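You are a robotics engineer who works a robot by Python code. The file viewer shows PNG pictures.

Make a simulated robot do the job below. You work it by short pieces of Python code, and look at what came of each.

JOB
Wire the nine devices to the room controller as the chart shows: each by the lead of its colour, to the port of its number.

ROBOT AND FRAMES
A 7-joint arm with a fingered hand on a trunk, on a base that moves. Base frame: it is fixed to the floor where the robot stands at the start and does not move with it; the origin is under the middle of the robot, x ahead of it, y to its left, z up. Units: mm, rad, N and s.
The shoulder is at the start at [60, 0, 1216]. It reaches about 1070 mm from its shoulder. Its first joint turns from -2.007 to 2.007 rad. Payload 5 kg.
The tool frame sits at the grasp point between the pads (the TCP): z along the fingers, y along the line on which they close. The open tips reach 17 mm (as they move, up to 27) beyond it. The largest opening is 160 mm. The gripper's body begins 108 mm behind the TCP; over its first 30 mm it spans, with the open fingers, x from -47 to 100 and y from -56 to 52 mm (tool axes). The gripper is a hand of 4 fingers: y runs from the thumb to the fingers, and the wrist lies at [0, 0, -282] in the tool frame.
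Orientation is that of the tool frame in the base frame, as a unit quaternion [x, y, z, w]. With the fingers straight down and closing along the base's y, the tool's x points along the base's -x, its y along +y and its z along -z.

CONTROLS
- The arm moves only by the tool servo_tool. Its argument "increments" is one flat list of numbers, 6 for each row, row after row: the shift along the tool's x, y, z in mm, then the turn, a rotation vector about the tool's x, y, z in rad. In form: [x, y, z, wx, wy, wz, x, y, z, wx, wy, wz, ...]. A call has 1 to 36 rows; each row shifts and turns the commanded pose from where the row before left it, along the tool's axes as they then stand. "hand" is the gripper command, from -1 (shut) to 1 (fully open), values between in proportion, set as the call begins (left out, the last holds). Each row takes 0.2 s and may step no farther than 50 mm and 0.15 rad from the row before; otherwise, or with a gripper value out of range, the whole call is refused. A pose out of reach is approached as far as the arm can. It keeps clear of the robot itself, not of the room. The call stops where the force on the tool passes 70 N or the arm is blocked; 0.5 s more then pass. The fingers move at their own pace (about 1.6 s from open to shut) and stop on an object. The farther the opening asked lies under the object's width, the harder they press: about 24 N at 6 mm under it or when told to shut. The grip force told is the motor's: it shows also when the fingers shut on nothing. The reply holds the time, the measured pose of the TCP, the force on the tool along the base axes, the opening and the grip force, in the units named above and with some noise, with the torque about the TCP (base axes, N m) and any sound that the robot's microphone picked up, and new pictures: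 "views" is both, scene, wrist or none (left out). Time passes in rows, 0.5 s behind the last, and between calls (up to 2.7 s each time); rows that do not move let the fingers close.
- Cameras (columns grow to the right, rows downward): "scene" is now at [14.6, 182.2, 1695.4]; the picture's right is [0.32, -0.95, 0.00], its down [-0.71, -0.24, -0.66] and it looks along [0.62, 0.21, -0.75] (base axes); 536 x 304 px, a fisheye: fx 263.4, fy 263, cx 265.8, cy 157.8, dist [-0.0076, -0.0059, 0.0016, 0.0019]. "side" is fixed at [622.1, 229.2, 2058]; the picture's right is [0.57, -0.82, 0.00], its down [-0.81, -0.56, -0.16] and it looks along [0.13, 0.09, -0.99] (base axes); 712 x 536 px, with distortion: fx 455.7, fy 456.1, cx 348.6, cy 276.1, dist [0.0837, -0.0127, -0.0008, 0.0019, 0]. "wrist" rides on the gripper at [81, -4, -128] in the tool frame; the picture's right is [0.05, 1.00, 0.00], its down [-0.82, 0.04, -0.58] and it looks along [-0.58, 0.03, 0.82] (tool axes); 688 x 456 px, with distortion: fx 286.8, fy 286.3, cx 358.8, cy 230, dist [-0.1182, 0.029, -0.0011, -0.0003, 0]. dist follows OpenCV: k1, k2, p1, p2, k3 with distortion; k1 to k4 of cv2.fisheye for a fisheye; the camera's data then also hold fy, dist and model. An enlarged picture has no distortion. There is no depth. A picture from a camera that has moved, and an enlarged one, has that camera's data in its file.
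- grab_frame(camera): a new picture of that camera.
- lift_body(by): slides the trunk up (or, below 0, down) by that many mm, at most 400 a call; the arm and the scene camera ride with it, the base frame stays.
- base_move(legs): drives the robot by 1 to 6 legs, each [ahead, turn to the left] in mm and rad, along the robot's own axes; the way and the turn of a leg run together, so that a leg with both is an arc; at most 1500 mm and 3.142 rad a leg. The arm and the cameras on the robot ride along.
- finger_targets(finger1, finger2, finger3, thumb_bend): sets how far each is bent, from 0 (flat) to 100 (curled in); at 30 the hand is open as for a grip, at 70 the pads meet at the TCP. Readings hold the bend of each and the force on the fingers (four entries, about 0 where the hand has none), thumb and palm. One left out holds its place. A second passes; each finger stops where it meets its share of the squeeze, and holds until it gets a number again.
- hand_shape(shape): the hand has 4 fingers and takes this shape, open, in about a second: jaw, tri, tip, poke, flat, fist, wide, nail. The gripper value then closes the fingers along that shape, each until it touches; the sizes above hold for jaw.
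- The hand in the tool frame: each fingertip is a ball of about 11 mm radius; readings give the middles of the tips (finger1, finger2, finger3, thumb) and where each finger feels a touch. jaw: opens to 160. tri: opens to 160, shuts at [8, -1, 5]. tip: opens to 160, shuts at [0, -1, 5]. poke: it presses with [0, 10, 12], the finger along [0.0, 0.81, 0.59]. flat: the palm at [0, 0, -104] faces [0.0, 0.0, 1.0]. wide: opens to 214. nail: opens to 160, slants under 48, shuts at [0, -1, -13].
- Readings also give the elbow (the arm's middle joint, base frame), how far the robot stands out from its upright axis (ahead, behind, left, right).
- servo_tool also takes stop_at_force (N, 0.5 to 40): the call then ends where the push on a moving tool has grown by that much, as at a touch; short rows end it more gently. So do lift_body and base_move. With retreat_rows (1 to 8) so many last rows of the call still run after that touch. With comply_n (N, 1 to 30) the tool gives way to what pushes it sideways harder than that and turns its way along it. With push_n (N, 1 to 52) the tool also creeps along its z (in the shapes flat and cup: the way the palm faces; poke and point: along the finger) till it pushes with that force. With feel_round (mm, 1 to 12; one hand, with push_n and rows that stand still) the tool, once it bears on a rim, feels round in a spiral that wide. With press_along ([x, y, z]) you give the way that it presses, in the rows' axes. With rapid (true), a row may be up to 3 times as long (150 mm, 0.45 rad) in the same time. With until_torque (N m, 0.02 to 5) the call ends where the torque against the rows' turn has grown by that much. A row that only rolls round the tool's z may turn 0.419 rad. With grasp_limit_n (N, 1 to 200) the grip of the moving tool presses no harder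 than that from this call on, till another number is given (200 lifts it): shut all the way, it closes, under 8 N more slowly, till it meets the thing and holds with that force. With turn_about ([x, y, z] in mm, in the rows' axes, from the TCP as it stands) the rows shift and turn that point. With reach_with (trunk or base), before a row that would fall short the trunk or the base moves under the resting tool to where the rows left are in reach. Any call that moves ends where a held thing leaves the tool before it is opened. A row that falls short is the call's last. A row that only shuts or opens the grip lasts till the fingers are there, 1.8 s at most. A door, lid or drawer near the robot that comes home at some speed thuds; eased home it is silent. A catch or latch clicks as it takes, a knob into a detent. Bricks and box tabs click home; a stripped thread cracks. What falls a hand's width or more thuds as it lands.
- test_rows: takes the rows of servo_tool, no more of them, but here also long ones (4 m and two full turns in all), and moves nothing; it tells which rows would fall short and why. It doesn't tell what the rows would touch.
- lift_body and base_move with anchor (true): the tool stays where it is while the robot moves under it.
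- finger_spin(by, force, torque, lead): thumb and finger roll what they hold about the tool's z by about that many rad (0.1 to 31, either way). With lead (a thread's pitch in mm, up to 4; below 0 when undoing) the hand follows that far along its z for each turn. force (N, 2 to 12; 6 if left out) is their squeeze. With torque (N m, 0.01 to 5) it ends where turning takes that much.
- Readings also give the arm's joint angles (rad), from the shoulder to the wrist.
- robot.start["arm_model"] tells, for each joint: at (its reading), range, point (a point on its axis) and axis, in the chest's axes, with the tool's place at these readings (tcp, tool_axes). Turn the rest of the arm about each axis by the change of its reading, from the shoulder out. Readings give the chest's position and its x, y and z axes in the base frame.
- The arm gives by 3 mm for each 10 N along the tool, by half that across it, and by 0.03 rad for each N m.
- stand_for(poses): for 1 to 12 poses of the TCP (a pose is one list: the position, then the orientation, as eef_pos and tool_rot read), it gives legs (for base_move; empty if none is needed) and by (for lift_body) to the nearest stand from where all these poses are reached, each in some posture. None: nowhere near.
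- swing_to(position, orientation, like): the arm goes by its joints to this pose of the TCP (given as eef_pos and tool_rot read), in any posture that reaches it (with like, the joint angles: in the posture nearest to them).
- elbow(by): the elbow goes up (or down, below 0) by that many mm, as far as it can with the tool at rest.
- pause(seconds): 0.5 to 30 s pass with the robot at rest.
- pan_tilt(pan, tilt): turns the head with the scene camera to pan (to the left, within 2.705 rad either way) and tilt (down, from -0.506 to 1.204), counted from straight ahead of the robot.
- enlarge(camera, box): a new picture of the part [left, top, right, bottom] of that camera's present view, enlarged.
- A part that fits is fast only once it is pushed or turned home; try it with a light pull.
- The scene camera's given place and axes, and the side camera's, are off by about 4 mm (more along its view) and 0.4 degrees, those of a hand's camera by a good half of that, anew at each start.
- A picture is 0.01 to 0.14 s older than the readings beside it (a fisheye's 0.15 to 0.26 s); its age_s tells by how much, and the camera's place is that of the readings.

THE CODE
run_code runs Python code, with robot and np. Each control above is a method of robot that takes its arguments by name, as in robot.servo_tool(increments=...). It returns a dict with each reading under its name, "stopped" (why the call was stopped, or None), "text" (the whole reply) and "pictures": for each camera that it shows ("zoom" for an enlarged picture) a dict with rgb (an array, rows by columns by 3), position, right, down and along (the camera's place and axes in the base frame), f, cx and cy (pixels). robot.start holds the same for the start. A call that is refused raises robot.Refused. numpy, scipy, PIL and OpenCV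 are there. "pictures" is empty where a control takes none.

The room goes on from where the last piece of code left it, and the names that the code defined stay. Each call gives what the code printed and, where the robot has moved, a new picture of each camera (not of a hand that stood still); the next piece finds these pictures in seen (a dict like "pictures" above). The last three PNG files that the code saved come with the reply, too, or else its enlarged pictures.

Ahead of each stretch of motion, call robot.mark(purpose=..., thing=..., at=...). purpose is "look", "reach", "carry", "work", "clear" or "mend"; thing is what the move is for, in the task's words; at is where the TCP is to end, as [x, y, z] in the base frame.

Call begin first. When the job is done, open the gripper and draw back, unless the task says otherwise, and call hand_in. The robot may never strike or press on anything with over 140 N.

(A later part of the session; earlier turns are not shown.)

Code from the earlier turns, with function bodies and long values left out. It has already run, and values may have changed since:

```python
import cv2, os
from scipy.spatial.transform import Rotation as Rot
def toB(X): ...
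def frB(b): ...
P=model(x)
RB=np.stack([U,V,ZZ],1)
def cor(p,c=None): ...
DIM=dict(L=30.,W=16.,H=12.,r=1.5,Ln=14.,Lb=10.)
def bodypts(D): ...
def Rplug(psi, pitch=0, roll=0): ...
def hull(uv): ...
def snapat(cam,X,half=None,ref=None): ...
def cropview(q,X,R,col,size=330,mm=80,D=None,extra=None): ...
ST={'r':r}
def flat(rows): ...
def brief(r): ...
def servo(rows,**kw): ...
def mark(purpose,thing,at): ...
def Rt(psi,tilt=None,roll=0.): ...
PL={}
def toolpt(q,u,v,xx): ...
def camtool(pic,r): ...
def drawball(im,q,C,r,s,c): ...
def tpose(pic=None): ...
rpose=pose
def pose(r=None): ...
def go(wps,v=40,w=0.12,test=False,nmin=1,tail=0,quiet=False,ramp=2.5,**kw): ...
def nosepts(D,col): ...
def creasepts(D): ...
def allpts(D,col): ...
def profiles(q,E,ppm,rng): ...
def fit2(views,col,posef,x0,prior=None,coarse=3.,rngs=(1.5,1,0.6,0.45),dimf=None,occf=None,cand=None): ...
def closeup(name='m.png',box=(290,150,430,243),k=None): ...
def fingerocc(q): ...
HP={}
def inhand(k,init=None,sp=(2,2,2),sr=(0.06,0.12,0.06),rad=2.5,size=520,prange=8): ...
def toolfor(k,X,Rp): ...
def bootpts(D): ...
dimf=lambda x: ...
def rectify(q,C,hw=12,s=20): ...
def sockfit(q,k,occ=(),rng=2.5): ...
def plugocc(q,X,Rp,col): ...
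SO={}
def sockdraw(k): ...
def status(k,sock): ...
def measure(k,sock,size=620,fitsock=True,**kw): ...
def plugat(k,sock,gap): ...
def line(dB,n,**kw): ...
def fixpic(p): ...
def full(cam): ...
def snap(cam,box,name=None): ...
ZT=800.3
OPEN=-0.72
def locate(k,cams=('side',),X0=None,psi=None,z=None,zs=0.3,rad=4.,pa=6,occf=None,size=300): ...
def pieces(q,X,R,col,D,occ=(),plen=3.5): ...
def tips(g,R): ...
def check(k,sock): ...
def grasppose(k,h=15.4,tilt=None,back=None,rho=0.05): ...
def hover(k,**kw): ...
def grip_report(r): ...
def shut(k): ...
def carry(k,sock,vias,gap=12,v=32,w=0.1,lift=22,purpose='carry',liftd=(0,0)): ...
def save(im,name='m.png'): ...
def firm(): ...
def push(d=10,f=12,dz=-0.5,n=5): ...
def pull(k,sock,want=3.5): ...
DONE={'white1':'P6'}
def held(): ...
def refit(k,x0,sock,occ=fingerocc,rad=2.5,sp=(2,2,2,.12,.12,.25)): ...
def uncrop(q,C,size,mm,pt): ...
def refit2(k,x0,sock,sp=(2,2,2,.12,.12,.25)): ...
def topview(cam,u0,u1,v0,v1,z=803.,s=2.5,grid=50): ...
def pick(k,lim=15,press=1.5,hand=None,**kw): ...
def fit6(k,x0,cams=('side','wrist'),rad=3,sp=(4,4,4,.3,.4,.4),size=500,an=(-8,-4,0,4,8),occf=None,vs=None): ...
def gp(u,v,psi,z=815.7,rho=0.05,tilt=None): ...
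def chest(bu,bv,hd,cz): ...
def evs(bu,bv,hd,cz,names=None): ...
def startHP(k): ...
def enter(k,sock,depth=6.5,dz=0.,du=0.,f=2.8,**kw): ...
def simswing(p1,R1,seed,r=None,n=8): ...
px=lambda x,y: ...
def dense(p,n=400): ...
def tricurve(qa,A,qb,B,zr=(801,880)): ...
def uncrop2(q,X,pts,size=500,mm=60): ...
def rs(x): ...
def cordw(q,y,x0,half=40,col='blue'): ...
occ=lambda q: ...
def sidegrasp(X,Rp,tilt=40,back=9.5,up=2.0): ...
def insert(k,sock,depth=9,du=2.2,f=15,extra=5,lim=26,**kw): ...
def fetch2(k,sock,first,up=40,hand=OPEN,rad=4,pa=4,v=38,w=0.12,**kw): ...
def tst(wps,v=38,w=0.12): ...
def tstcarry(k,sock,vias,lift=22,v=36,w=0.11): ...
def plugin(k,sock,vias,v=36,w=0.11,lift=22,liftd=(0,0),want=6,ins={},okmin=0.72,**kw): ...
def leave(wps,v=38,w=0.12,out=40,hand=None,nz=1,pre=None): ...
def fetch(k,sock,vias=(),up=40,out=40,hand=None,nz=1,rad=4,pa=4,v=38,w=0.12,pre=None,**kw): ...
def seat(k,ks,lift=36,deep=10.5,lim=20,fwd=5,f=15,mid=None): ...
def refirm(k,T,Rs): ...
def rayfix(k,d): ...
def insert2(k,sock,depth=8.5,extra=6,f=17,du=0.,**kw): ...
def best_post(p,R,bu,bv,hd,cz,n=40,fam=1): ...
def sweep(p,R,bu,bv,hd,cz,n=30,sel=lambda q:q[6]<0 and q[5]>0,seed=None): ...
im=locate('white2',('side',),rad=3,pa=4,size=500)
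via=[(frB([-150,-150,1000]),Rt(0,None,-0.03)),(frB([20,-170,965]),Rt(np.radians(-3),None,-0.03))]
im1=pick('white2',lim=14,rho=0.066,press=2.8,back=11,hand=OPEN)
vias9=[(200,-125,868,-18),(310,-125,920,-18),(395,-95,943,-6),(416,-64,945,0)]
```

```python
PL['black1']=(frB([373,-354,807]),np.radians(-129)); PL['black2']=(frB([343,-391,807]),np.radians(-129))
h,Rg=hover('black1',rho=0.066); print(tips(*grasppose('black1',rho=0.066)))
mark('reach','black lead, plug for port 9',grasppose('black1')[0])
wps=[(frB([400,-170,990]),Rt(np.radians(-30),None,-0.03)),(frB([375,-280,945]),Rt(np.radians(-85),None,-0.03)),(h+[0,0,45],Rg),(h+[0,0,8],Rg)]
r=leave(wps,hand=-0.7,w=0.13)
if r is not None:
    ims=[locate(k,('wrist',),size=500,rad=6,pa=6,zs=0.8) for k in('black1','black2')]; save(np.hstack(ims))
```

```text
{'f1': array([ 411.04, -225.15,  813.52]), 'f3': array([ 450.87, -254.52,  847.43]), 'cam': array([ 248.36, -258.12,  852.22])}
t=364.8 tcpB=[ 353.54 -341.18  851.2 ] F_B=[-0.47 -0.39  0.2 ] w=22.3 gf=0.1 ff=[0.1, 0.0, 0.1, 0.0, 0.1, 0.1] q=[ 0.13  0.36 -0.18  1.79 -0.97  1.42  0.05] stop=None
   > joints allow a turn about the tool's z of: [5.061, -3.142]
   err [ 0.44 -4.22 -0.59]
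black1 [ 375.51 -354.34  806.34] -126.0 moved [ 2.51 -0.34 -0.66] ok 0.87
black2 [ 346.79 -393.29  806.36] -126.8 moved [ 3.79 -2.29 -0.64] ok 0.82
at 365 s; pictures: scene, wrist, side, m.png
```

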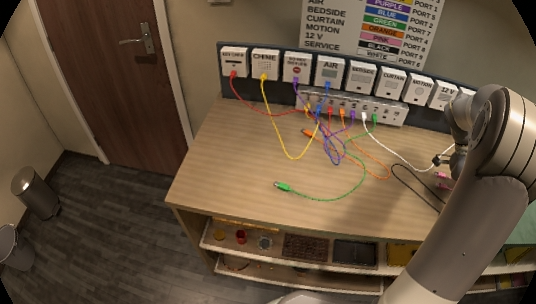

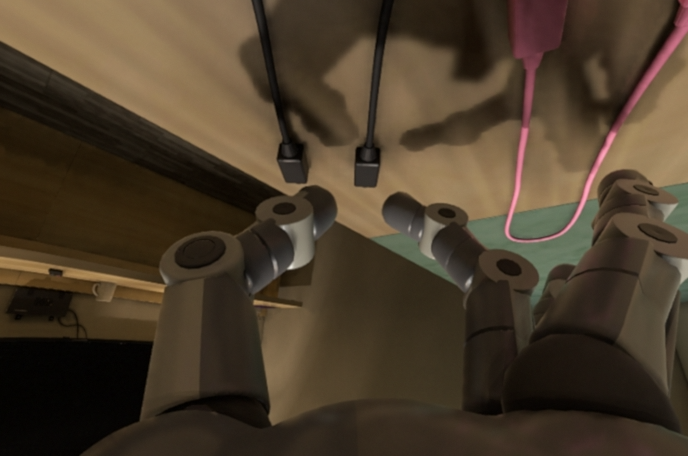

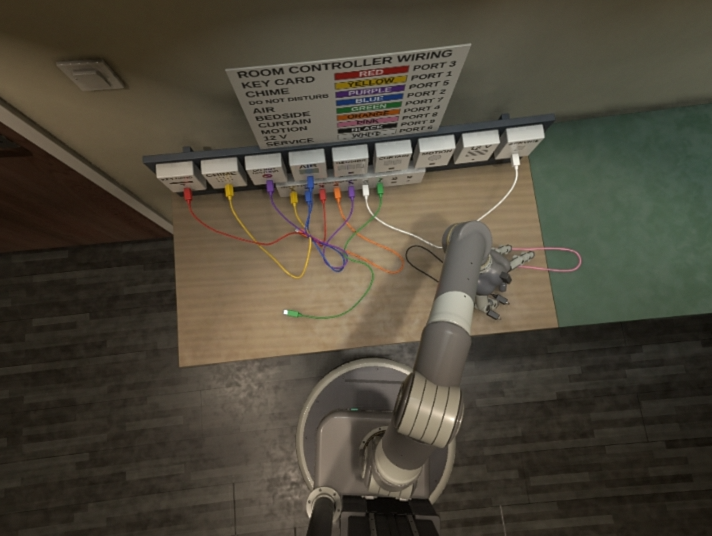

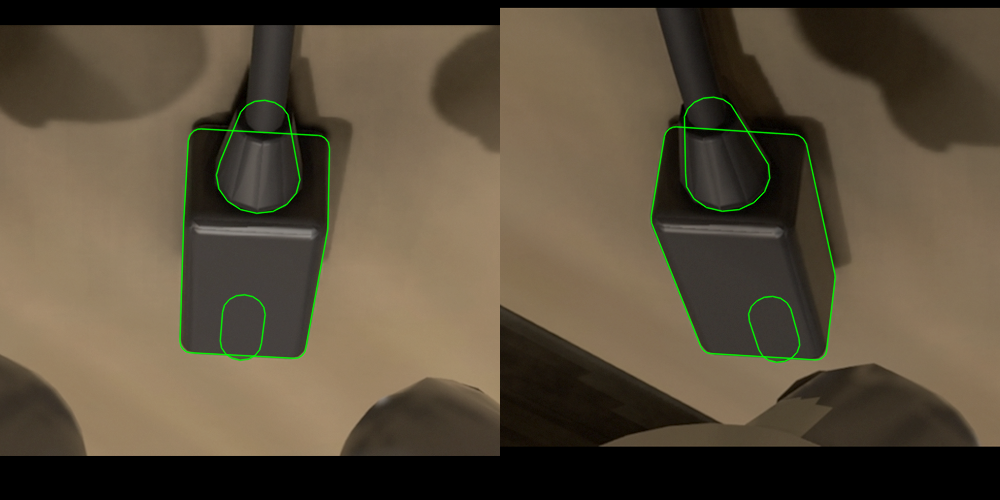

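```python
for k in('black1','black2'): PL[k]=(PL[k][0]-1.2*Rplug(PL[k][1])[:,0],PL[k][1])
def seat(k,ks,lift=26,deep=8,lim=20,fwd=5,flip=False,yaw=0.,over=()):
    p,R=tpose(); X=p+R@HP[k][0]; X[2]=ZT+6.7; HP[k]=(R.T@(X-p),HP[k][1])
    Xs,ps=PL[ks]; Rs=Rplug(ps+(np.pi if flip else 0)+yaw); T=Xs+fwd*Rs[:,0]; T[2]=ZT+13.35+6.7
    a,Ra=toolfor(k,T,Rs); Rm=Rot.from_rotvec(0.5*Rot.from_matrix(Ra@R.T).as_rotvec()).as_matrix()@R
    mark('carry',f'{k[:-1]} lead, seat the plug in the grip',a-[0,0,deep])
    r=go([(p+[0,0,lift*0.8]+(a-p)*[0.08,0.08,0],R),((p+a)*[.5,.5,0]+[0,0,p[2]+lift],Rm),(a+[0,0,10]+(p-a)*[0.06,0.06,0],Ra),(a+[0,0,4],Ra)],v=20,w=0.09,test=True,tail=1,grasp_limit_n=lim)
    if r is None or r['stopped'] or not held(): return False
    p,R=tpose(); d=RB.T@(a-p); r=line([d[0],d[1],d[2]-deep-0.6],5,stop_at_force=12); grip_report(r)
    f=r['finger forces']
    if min(f[1],f[4])<0.6: return False
    refirm(k,T,Rs); return True
im1=pick('black1',lim=12,rho=0.064,press=2.4,back=11.5); print(held()); save(im1,'a.png')
if held(): print(seat('black1','black2'))
```

```text
t=366.8 tcpB=[ 361.93 -342.51  819.5 ] F_B=[-0.52 -0.6   8.  ] w=22.9 gf=0.1 ff=[0.0, 0.1, 0.0, 0.1, 7.2, 0.0] q=[ 0.14  0.39 -0.18  1.84 -0.96  1.3   0.1 ] stop=None
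   > touch: [-, -, -, [7.1, -28.0, 18.1]]
   > joints allow a turn about the tool's z of: [4.887, -3.142]
   err [-1.78  1.72  1.93] [-2.6   1.06 -3.9 ] rows 10 eef-cam [0.14 0.28 0.32]
t=367.8 tcpB=[ 361.96 -342.93  819.1 ] F_B=[-1.44 -1.66  6.9 ] w=133.8 gf=7.6 ff=[0.0, 3.8, 0.0, 0.0, 10.0, 0.0] q=[ 0.14  0.39 -0.18  1.84 -0.96  1.3   0.1 ] stop=None
   > mean force: [-1.8, 0.29, 6.59]
   > touch: [-, [1.0, 6.4, 4.3], -, [4.9, -16.8, 14.1]]
[[29.8, 124.0, -14.8], [-0.4, 14.9, 4.1], [-30.0, 124.5, -15.2], [-0.3, -19.3, 4.2]] [2.0, 68.0, 1.0, 66.0]
   contact below ball centres [0.8, 11.1]
black1 in hand [-6.54 -1.39 20.01] d [ 0.32  0.11 -0.35] [ 0.91 -0.2   0.78] ok 0.88 sd [0.57 0.07 0.24] [0.54 0.19 0.27] | B [ 374.66 -354.03  806.  ] yaw,pitch,roll [-125.19    0.21    0.91]
True
t=369.5 tcpB=[ 338.3  -384.64  835.6 ] F_B=[0.32 0.52 0.4 ] w=131.6 gf=5.2 ff=[0.1, 5.7, 0.0, 0.1, 5.4, 0.0] q=[ 0.13  0.28 -0.18  1.96 -0.97  1.33  0.11] stop=None
   > touch: [-, [0.9, 9.3, 5.9], -, [0.6, -8.0, 5.4]]
   > joints allow a turn about the tool's z of: [2.967, -3.142]
   err [ 0.81 -0.45 -0.87] [ 7.42 -0.62  6.03] rows 7 eef-cam [0.1  0.15 0.3 ]
t=371.0 tcpB=[ 338.11 -385.01  823.  ] F_B=[ 0.54 -0.6   1.9 ] w=128.0 gf=4.1 ff=[0.1, 3.8, 0.0, 0.0, 3.9, 0.0] q=[ 0.13  0.29 -0.18  1.97 -0.96  1.3   0.14] stop=None
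   > touch: [-, [-0.3, 9.1, 3.9], -, [-0.1, -6.9, 2.9]]
   > joints allow a turn about the tool's z of: [2.967, -3.142]
   contact below ball centres [-0.4, 0.1]
t=371.9 tcpB=[ 338.11 -385.01  823.3 ] F_B=[-1.15 -0.72  2.3 ] w=125.2 gf=10.7 ff=[0.0, 10.4, 0.1, 0.1, 11.0, 0.0] q=[ 0.13  0.29 -0.18  1.97 -0.96  1.3   0.14] stop=None
   > mean force: [-0.09, -0.16, 2.51]
   > touch: [-, [0.6, 12.7, 3.0], -, [-0.4, -2.7, 3.1]]
   contact below ball centres [-1.6, 1.3]
[[29.7, 125.9, -15.9], [0.3, 16.6, 5.0], [-30.3, 126.4, -15.6], [-0.2, -9.5, 1.6]]
black1 in hand [-11.81   3.29  10.75] d [ 0.41 -1.03  0.72] [-3.9   1.39 -1.47] ok 1.0 sd [1.86 0.24 0.68] [0.66 0.34 0.68] | B [ 352.9  -391.92  820.92] yaw,pitch,roll [-128.34   -1.34   -3.92]
True
at 372 s; pictures: scene, wrist, side, a.png, m.png
```

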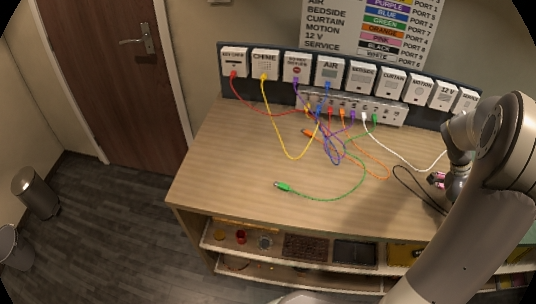

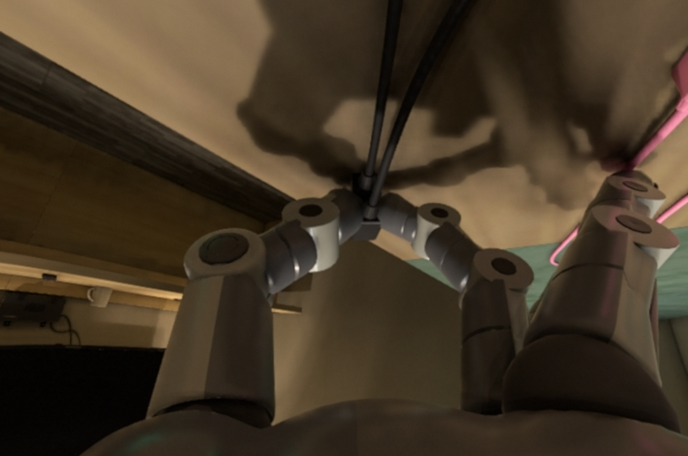

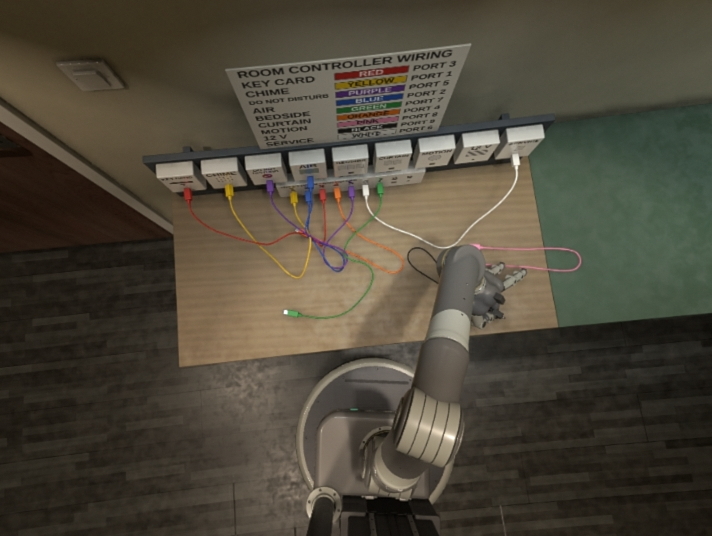

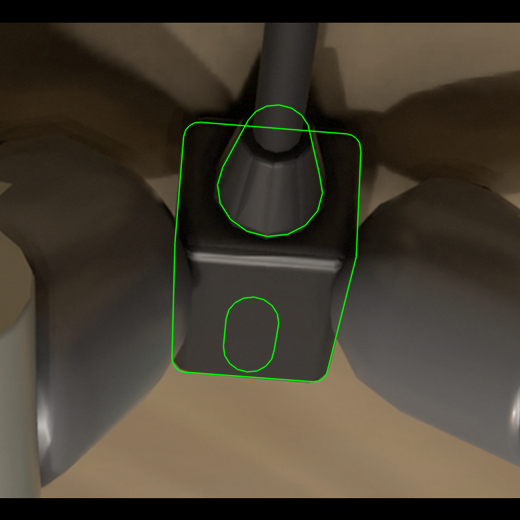

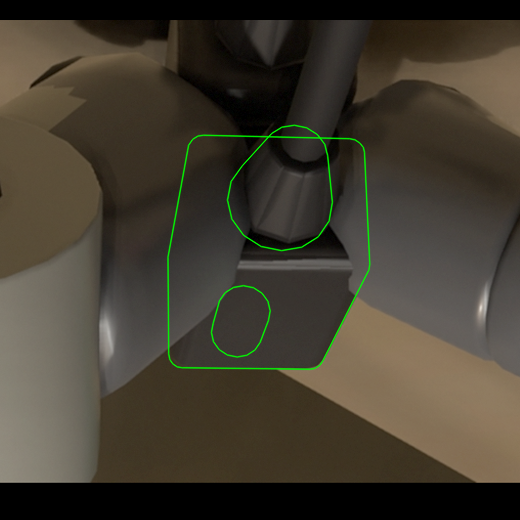

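```python
im=topview('side',-100,560,-480,60,s=1.6); save(im,'a.png')
save(full('scene')['rgb'],'b.png')
save(full('wrist')['rgb'],'c.png')
```

```text
at 372 s; pictures: a.png, b.png, c.png
```

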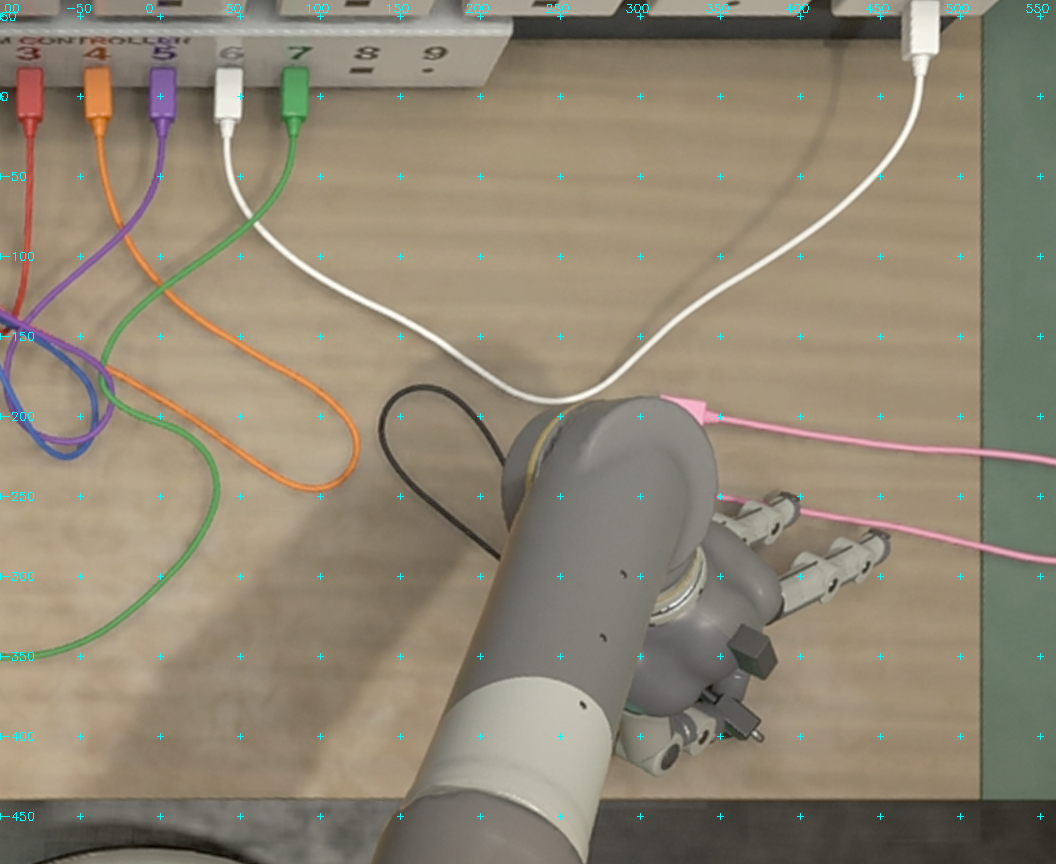

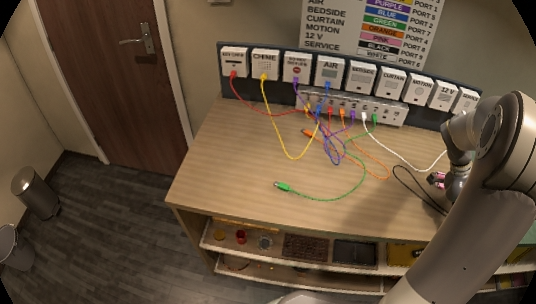

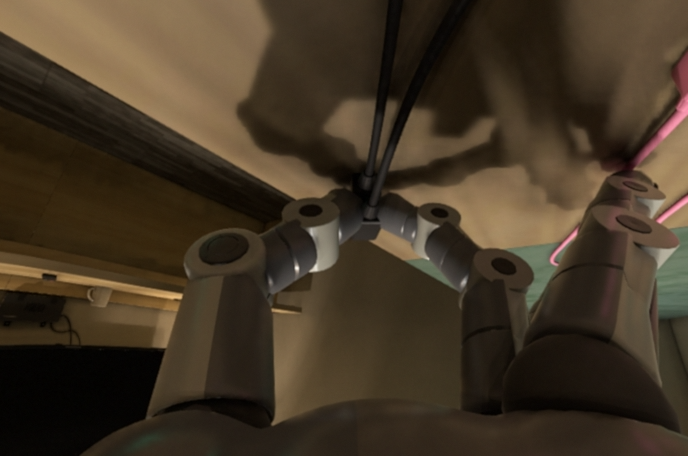

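```python
vias=[(322,-368,862,-108),(275,-325,872,-55),(195,-215,862,-8),(162,-110,848,0)]
print(tstcarry('black1','P9',vias,lift=22,v=36,w=0.11))
for b in vias:
    p,R=toolfor('black1',frB(b[:3]),Rplug(np.radians(b[3]))); print(toB(p).round(),tips(p,R))
p,R=toolfor('black1',plugat('black1','P9',-9.5),Rplug(0)); print(toB(p).round(),tips(p,R))
print(toB(P['P9']),[ (s,toB(SO[s])-toB(P[s])) for s in SO])
```

```text
(30, 'every row is in reach')
[ 306. -367.  864.] {'f1': array([ 306.36, -238.17,  863.73]), 'f3': array([ 353.15, -252.32,  898.52]), 'cam': array([ 166.37, -330.68,  893.64])}
[ 265. -337.  874.] {'f1': array([ 161.9 , -259.36,  873.73]), 'f3': array([ 201.36, -230.51,  908.52]), 'cam': array([ 151.53, -426.83,  903.64])}
[ 197. -231.  864.] {'f1': array([  69.86, -252.95,  863.73]), 'f3': array([  75.67, -204.41,  898.52]), 'cam': array([ 185.27, -374.75,  893.64])}
[ 166. -126.  850.] {'f1': array([  43.36, -165.  ,  849.73]), 'f3': array([  42.36, -116.13,  884.52]), 'cam': array([ 174.6 , -269.55,  879.64])}
[164. -31. 847.] {'f1': array([ 41.37, -70.  , 846.95]), 'f3': array([ 40.37, -21.13, 881.74]), 'cam': array([ 172.6 , -174.55,  876.87])}
[160.    -0.   845.22] [('P6', array([ 0.35, -0.  , -1.5 ])), ('P5', array([-0.45,  0.  , -0.45])), ('P4', array([ 1. ,  0. , -0.3])), ('P3', array([-0.05, -0.  , -0.65])), ('P2', array([-0.25,  0.  , -0.5 ])), ('P1', array([ 0.25,  0.  , -0.1 ])), ('D2', array([-0.9 , -0.  , -0.05])), ('D1', array([-0.3 ,  0.  , -0.15])), ('D4', array([-0.6,  0. , -0.6])), ('P7', array([ 0.05, -0.  , -0.9 ])), ('D3', array([-0.45,  0.  ,  0.75])), ('D9', array([-1.05, -0.  , -0.45]))]
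at 372 s; pictures: scene, wrist, side
```

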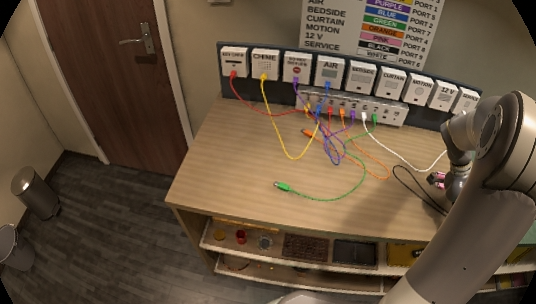

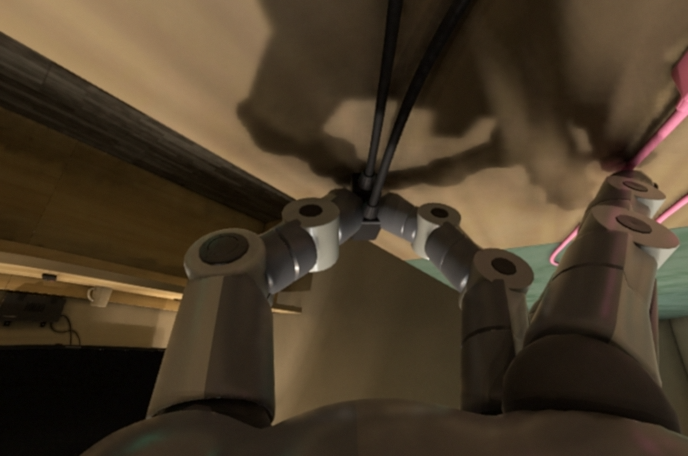

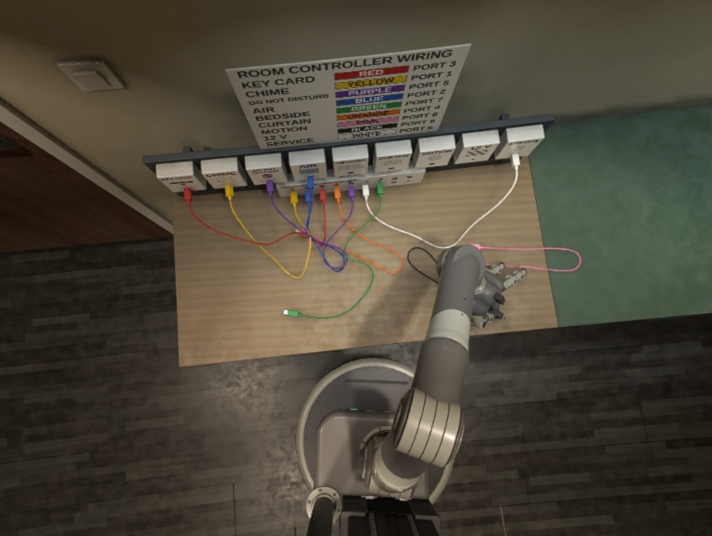

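```python
im=carry('black1','P9',vias,v=38,w=0.12,lift=20)
a=snapat('side',ST['plug'][0],40)
im2=cropview(cor(a),*ST['plug'],'black',size=620,mm=70,extra=sockdraw('P9'))
save(np.hstack([im,im2]),'a.png')
```

```text
t=377.5 tcpB=[164.64 -50.12 845.4 ] F_B=[-0.27 -0.16  0.  ] w=126.1 gf=10.7 ff=[0.0, 10.5, 0.0, 0.0, 10.6, 0.0] q=[-0.38  0.48 -0.7   1.76  0.84  0.74 -2.87] stop=None
   > touch: [-, [0.7, 12.8, 3.4], -, [0.0, -3.2, 2.9]]
   > joints allow a turn about the tool's z of: [6.283, -1.571]
   err [ 0.37  2.11 -1.05] [ 1.27 -2.83 -5.86] rows 26 eef-cam [ 0.11 -0.06  0.46]
[[29.7, 125.9, -15.9], [0.3, 16.6, 5.0], [-30.3, 126.4, -15.6], [-0.2, -9.5, 1.6]]
   contact below ball centres [-0.9, 0.9]
black1 in hand [-11.24   3.53  11.07] d [-0.3   0.24 -0.58] [-0.99 -2.41 -0.86] ok 0.85 sd [1.87 0.33 0.63] [0.65 0.36 0.69] | B [160.23 -34.65 842.61] yaw,pitch,roll [-1.17  2.49 -1.13]
   socket offset [0.1 0.1] 0.74 0.65
   nose tip vs socket (u,v,z) [  0.62 -10.18  -1.65]
at 377 s; pictures: scene, wrist, side, a.png
```

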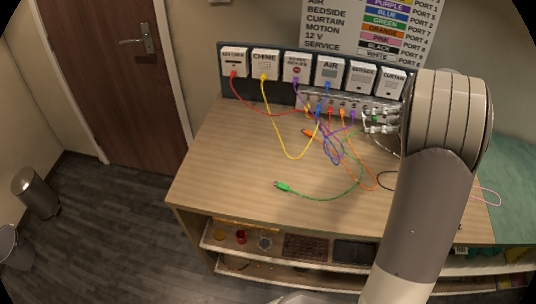

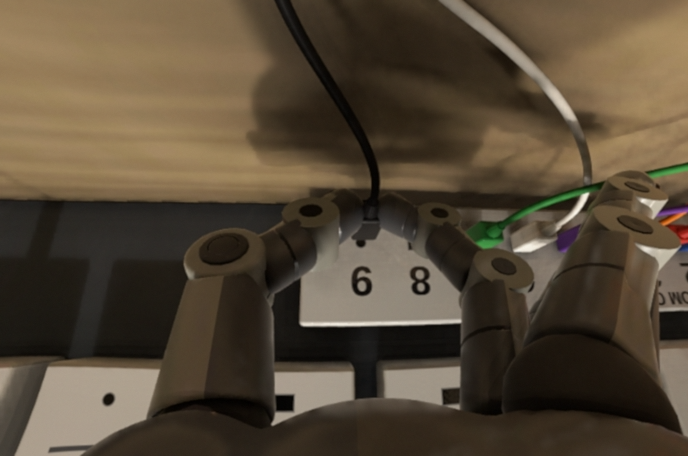

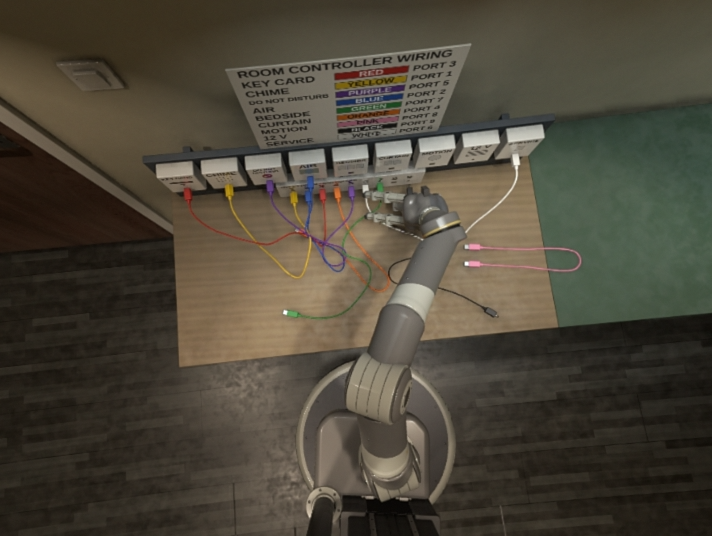

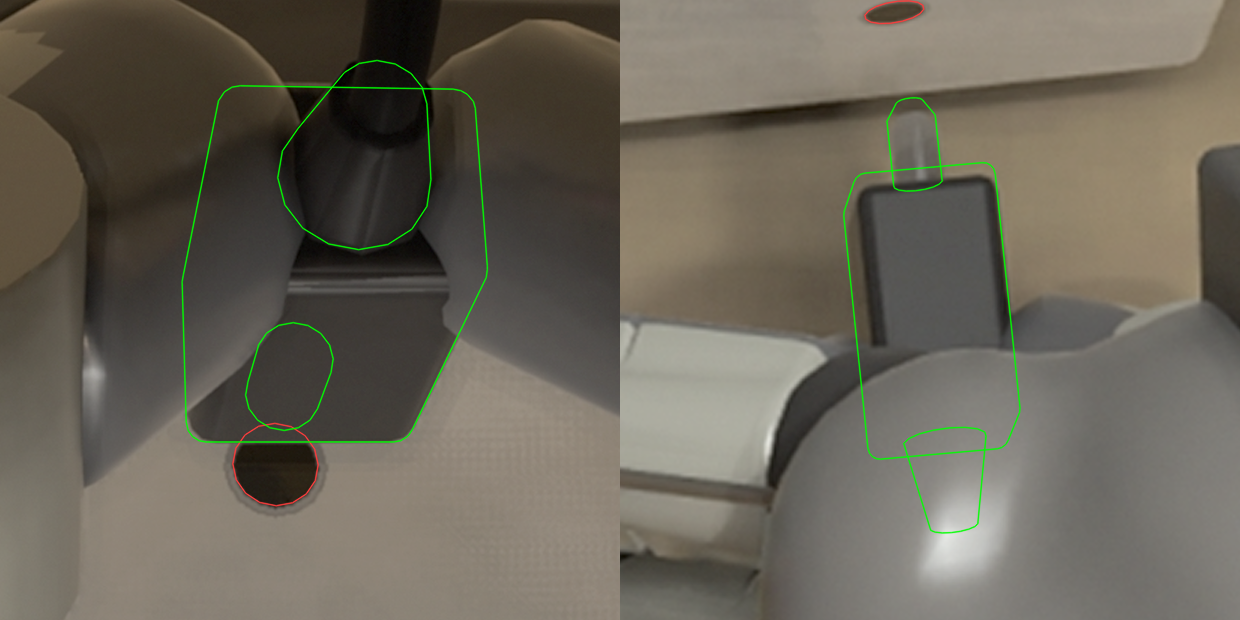

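```python
H0=HP['black1']
rayfix('black1',1.9)
p,R=tpose(); X=p+R@HP['black1'][0]; Rp=R@HP['black1'][1]; ST['plug']=(X,Rp); status('black1','P9')
qa=cor(a); qw=ST['q']
save(np.hstack([cropview(qw,X,Rp,'black',size=620,mm=42,extra=sockdraw('P9')),cropview(qa,X+Rp[:,0]*12,None,'black',size=620,mm=45,extra=lambda im,pr:[cv2.polylines(im,[np.round((lambda uv:uv[hull(uv)])(pr(X+pts@Rp.T))*16).astype(np.int32)],True,(0,255,0),1,cv2.LINE_AA,4) for pts in(bodypts(DIM),nosepts(DIM,'black'))])]),'a.png')
print(DIM)
k2=locate('black2',('side',),rad=10,pa=14,size=500); save(k2,'b.png')
```

```text
nose tip vs socket (u,v,z) [  0.81 -11.95  -0.98]
{'L': 30.0, 'W': 16.0, 'H': 13.35, 'r': 1.4, 'Ln': 14.0, 'Lb': 10.0, 'nw': 5.85, 'nh': 3.85, 'tp': 2.3, 'rb': 4.65}
black2 [ 339.55 -381.95  806.99] -128.5 moved [-6.28 10.63  0.63] ok 0.79
at 377 s; pictures: a.png, b.png
```

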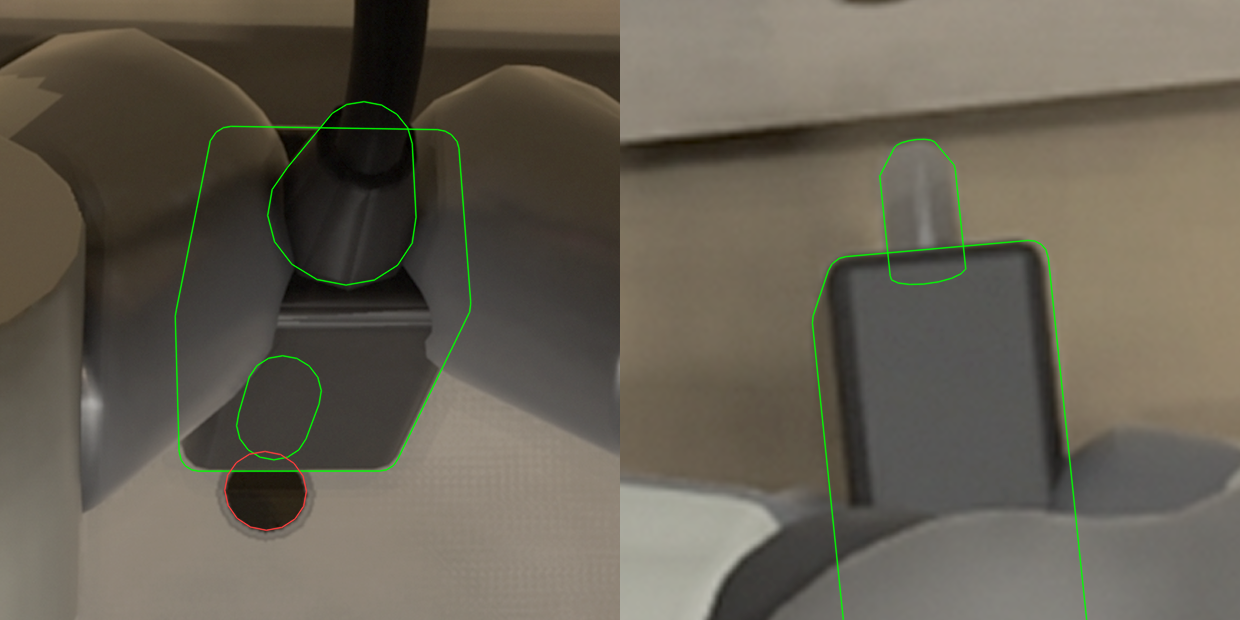

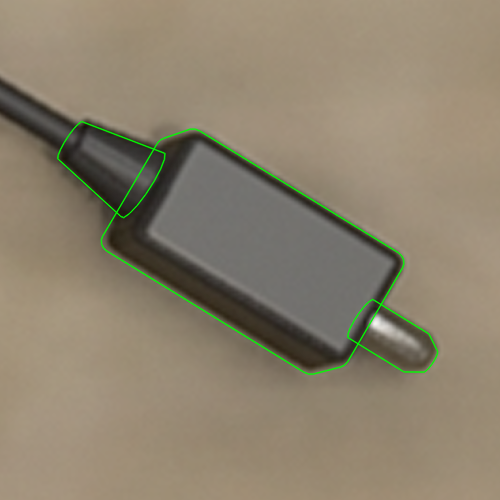

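```python
ok=insert2('black1','P9',depth=6,extra=6,f=17); print(ok)
```

```text
t=379.6 tcpB=[165.19 -34.7  847.4 ] F_B=[ 0.13 -1.83  0.2 ] w=126.1 gf=11.1 ff=[0.0, 10.6, 0.0, 0.1, 10.4, 0.1] q=[-0.36  0.54 -0.7   1.66  0.76  0.85 -2.82] stop=stopped in row 8: the force on the tool changed by as much as was asked; the commanded pose now lies on the row's line, as far along as the tool got
   > touch: [-, [-0.5, 13.4, 3.8], -, [-0.8, -3.2, 3.2]]
   > joints allow a turn about the tool's z of: [6.283, -1.396]
   > stopped in row 8: the force on the tool changed by as much as was asked; the commanded pose now lies on the row's line, as far along as the tool got
   err [ 0.46 -2.57 -0.06] [ 0.24 -4.76 -1.75] rows 8 eef-cam [ 0.18 -0.16 -0.03]
black1 in hand [-10.17   3.55   9.49] d [-0.02  0.1  -0.01] [-0.18 -0.17  0.56] ok 1.0 sd [0.96 0.21 0.37] [0.64 0.28 0.67] | B [160.5  -21.08 845.23] yaw,pitch,roll [ 0.46  0.18 -0.46]
   nose tip vs socket (u,v,z) [ 0.19  3.42 -0.01]
   tip by arm [ 0.54  3.44 -0.07]
t=380.9 tcpB=[165.46 -27.38 846.2 ] F_B=[ -2.65 -14.79   0.2 ] w=124.8 gf=11.3 ff=[0.0, 12.2, 0.0, 0.0, 10.7, 0.1] q=[-0.35  0.56 -0.7   1.63  0.75  0.87 -2.81] stop=None
   > touch: [-, [-0.1, 14.5, 4.4], -, [0.4, -1.8, 1.9]]
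   > joints allow a turn about the tool's z of: [6.283, -1.396]
   > heard: snap
   contact below ball centres [-0.2, -0.0]
[[29.7, 125.9, -15.9], [-0.1, 17.8, 4.9], [-30.3, 126.4, -15.6], [0.0, -9.1, 1.7]]
black1 in hand [-10.28   4.32   9.21] d [-0.13  0.84  0.33] [-0.46  1.22  1.58] ok 0.96 sd [0.96 0.21 0.37] [0.65 0.28 0.72] | B [160.41 -14.21 844.39] yaw,pitch,roll [ 1.57 -1.34 -0.71]
   nose tip vs socket (u,v,z) [-0.37 10.27 -1.51]
True
at 381 s; pictures: scene, wrist, side, m.png
```

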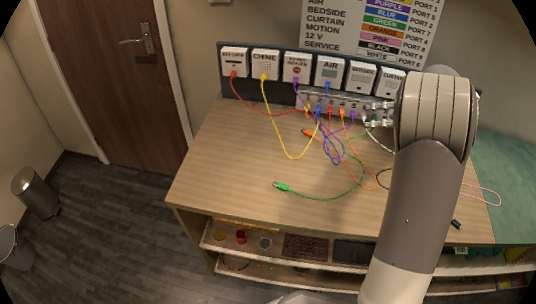

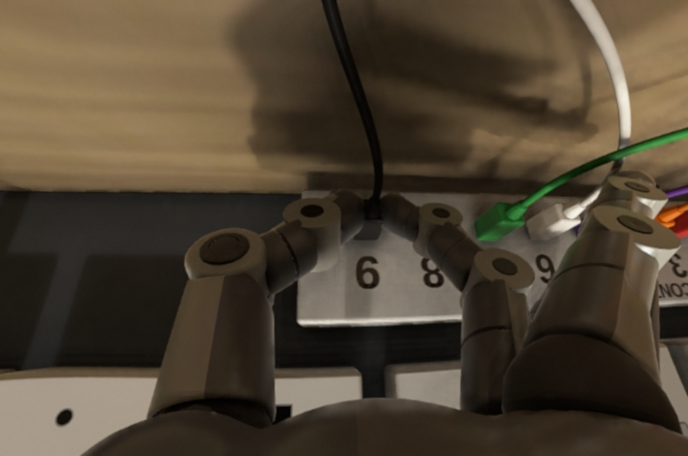

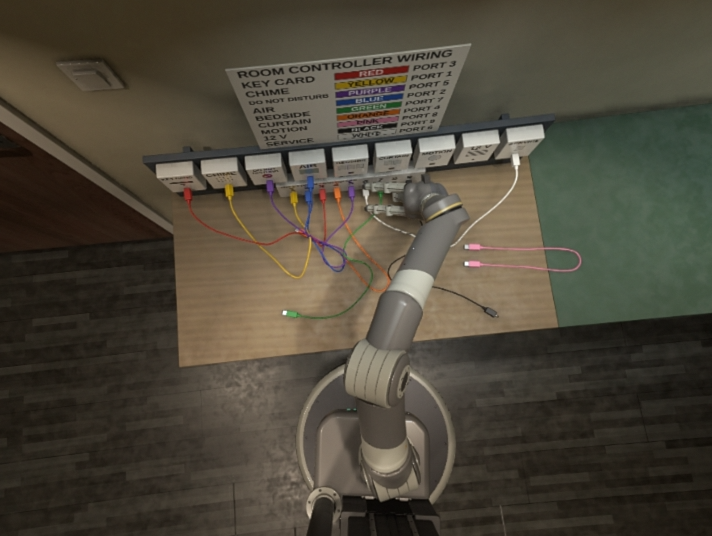

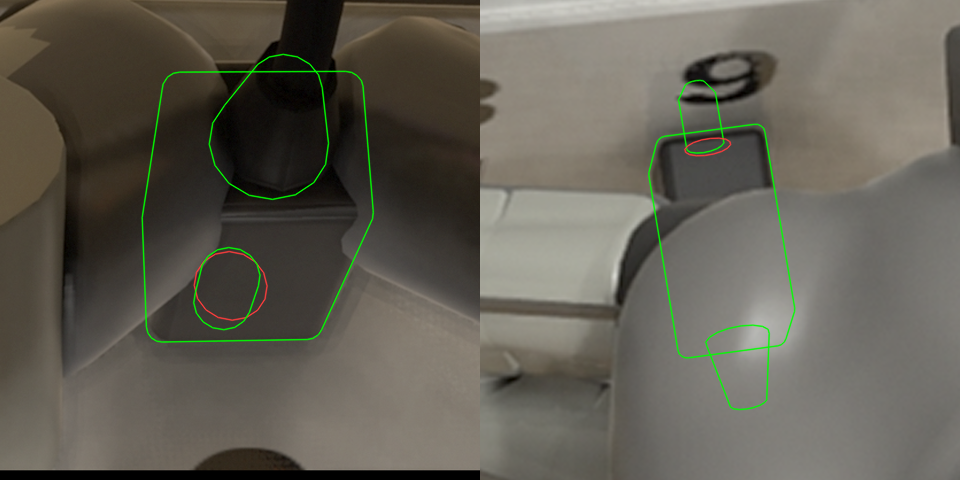

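```python
okp=pull('black1','P9',want=5); print(okp); DONE['black1']='P9'
PL['black2']=(np.r_[PL['black2'][0][:2],ZT+6.7],PL['black2'][1])
vs=[gp(215,-175,-25,z=905),gp(295,-300,-85,z=905)]
h,R=hover('black2',rho=0.065,back=11)
p0,R0=rpose()
print(tst([(p0-R0[:,2]*40+[0,0,5],R0)]+vs+[(h+[0,0,40],R),(h,R)]))
if ST['r']['contact_force'] and okp:
    print(fetch('black2','D8',vias=vs,up=36,hand=-0.66,rho=0.065,back=11))
```

```text
t=382.0 tcpB=[164.87 -29.12 846.9 ] F_B=[ 2.06  2.98 -0.1 ] w=125.5 gf=9.5 ff=[0.0, 9.7, 0.1, 0.0, 10.3, 0.2] q=[-0.35  0.55 -0.7   1.64  0.75  0.85 -2.81] stop=None
   > mean force: [2.67, 1.56, -0.26]
   > touch: [-, [0.3, 12.8, 3.9], -, [0.0, -3.0, 3.5]]
   > joints allow a turn about the tool's z of: [6.283, -1.396]
   PULL 3.0 N, moved -1.7
True
(25, 'every row is in reach')
{'f1': array([ 376.46, -252.76,  813.65]), 'f3': array([ 416.53, -281.82,  847.56]), 'cam': array([ 214.05, -287.19,  852.21])}
t=388.3 tcpB=[ 319.63 -368.16  844.8 ] F_B=[ 0.14  0.01 -0.9 ] w=26.4 gf=0.0 ff=[0.0, 0.0, 0.0, 0.1, 0.0, 0.0] q=[-0.66  0.5  -1.11  1.92 -0.52  1.24 -0.18] stop=None
   > joints allow a turn about the tool's z of: [4.887, -2.967]
   err [ 0.14 -3.05  1.  ]
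black2 [ 340.7  -385.22  805.97] -128.1 moved [ 1.14 -3.27 -1.03] ok 0.83
True
at 388 s; pictures: scene, wrist, side, m.png
```

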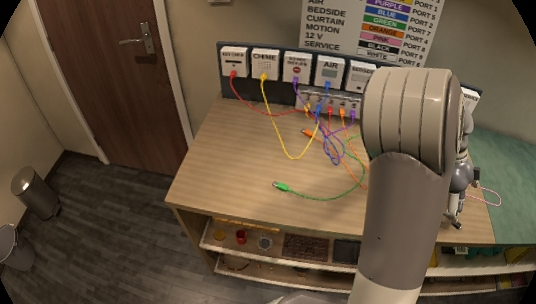

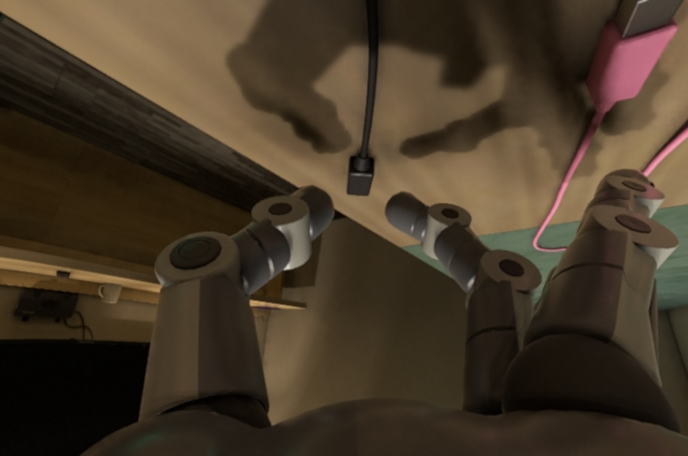

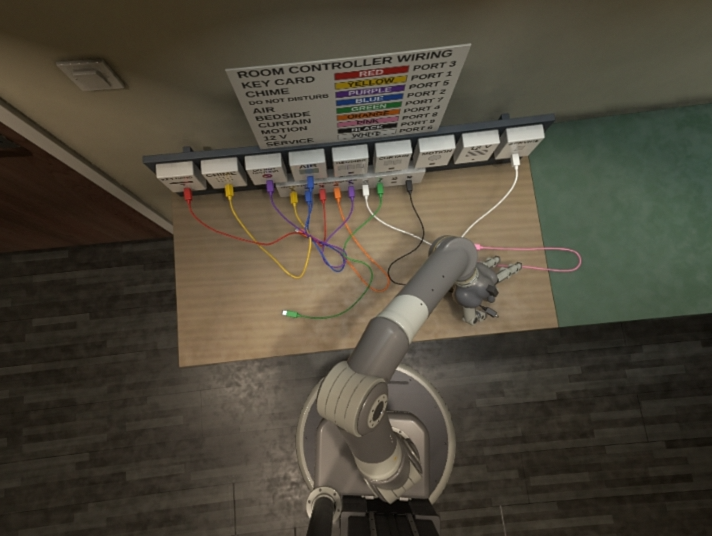

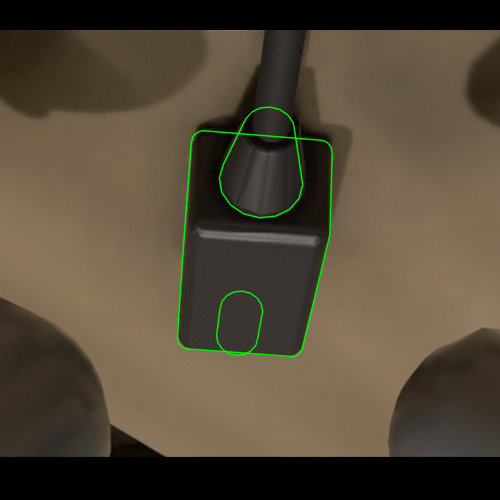

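```python
old=PL['pink2']; print(toB(old[0]),np.degrees(old[1]))
im=locate('pink2',('wrist',),size=500,rad=6,pa=8,zs=0.6); save(im,'a.png')
Xs,ps=PL['pink2']
for yaw in (0,6):
    p,R=gp(*toB(Xs)[:2],np.degrees(ps)-180+yaw,z=822); print(toB(p),tips(p,R))
print(toB(np.array(seen['side']['position'])))
```

```text
[ 313.8  -247.26  807.  ] 81.52551249839783
pink2 [ 313.03 -249.06  807.35] 81.5 moved [-0.77 -1.81  0.35] ok 0.69
[ 299.56 -246.16  825.96] {'f1': array([ 280.41, -118.72,  821.81]), 'f3': array([ 329.56, -124.35,  855.75]), 'cam': array([ 156.88, -230.29,  858.45])}
[ 299.33 -247.58  825.96] {'f1': array([ 266.96, -122.84,  821.81]), 'f3': array([ 316.43, -123.3 ,  855.75]), 'cam': array([ 155.77, -246.71,  858.45])}
[ -48.19 -452.99 2058.  ]
at 388 s; pictures: a.png
```

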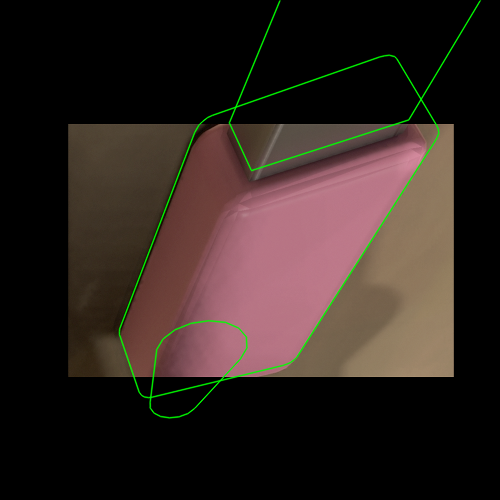

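```python
im=pick('black2',lim=12,press=2.5,hand=OPEN,rho=0.065,back=9.5); save(im,'a.png')
if im is not None and held():
    print(seat('black2','pink2',flip=True,yaw=np.radians(2),fwd=6))
```

```text
t=390.6 tcpB=[ 330.99 -375.51  820.1 ] F_B=[-0.52 -1.67  6.6 ] w=22.0 gf=0.0 ff=[0.0, 0.0, 0.0, 0.0, 4.6, 0.1] q=[-0.62  0.53 -1.08  1.97 -0.47  1.13 -0.14] stop=None
   > touch: [-, -, -, [8.3, -26.5, 19.7]]
   > joints allow a turn about the tool's z of: [4.712, -3.142]
   err [0.2  0.35 2.64] [ 5.77 -4.9  -4.52] rows 9 eef-cam [0.3  0.15 0.31]
t=391.5 tcpB=[ 330.89 -375.02  820.1 ] F_B=[-0.93  0.15  4.4 ] w=130.7 gf=5.0 ff=[0.1, 4.1, 0.0, 0.0, 7.1, 0.1] q=[-0.62  0.53 -1.08  1.97 -0.47  1.13 -0.13] stop=None
   > mean force: [-1.07, -0.15, 5.91]
   > touch: [-, [1.1, 8.4, 6.1], -, [4.0, -13.5, 10.7]]
[[30.5, 122.8, -12.6], [-0.6, 16.1, 5.0], [-30.3, 125.3, -15.0], [0.5, -18.4, 4.4]] [2.0, 68.0, 1.0, 66.0]
   contact below ball centres [1.9, 7.2]
black2 in hand [-3.57 -1.33 17.5 ] d [0.35 0.18 1.7 ] [-0.72 -0.18 -0.68] ok 0.82 sd [0.74 0.1  0.33] [0.64 0.23 0.25] | B [ 340.25 -383.95  807.67] yaw,pitch,roll [-128.81    0.19   -0.71]
t=394.2 tcpB=[ 306.97 -247.19  835.  ] F_B=[ 0.72 -1.15 -0.3 ] w=128.5 gf=4.7 ff=[0.0, 4.7, 0.1, 0.0, 4.6, 0.0] q=[-0.63  0.49 -0.95  1.88 -0.49  0.92 -0.37] stop=None
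   > touch: [-, [0.8, 8.4, 5.9], -, [1.1, -7.2, 6.9]]
   > joints allow a turn about the tool's z of: [5.061, -2.793]
   err [ 0.48  0.32 -2.18] [-3.96  5.75 -0.94] rows 12 eef-cam [ 0.21  0.2  -0.29]
t=395.7 tcpB=[ 307.44 -247.87  825.7 ] F_B=[1.09 0.64 3.6 ] w=126.8 gf=3.6 ff=[0.0, 4.0, 0.0, 0.0, 3.2, 0.0] q=[-0.62  0.5  -0.94  1.89 -0.48  0.89 -0.36] stop=None
   > touch: [-, [0.0, 8.4, 4.3], -, [-0.6, -8.7, 2.9]]
   > joints allow a turn about the tool's z of: [4.887, -2.967]
   contact below ball centres [-0.0, -0.5]
t=396.7 tcpB=[ 306.05 -249.17  825.1 ] F_B=[ 0.86 -1.14  3.5 ] w=129.0 gf=11.0 ff=[0.1, 10.4, 0.0, 0.0, 11.6, 0.1] q=[-0.63  0.5  -0.94  1.89 -0.48  0.89 -0.36] stop=None
   > mean force: [-0.29, -0.9, 3.6]
   > touch: [-, [-0.6, 10.7, 4.6], -, [0.9, -5.0, 3.3]]
   contact below ball centres [0.0, 0.4]
[[30.0, 125.8, -16.1], [0.5, 16.3, 3.9], [-30.1, 126.9, -17.1], [-0.4, -14.3, 3.6]]
black2 in hand [-8.21  1.74 10.08] d [-0.42 -0.09  0.98] [-0.11 -0.04  0.98] ok 1.0 sd [0.76 0.13 0.32] [0.46 0.3  0.36] | B [ 318.66 -248.27  821.34] yaw,pitch,roll [-95.52   0.04  -0.11]
True
at 397 s; pictures: scene, wrist, side, a.png, m.png
```

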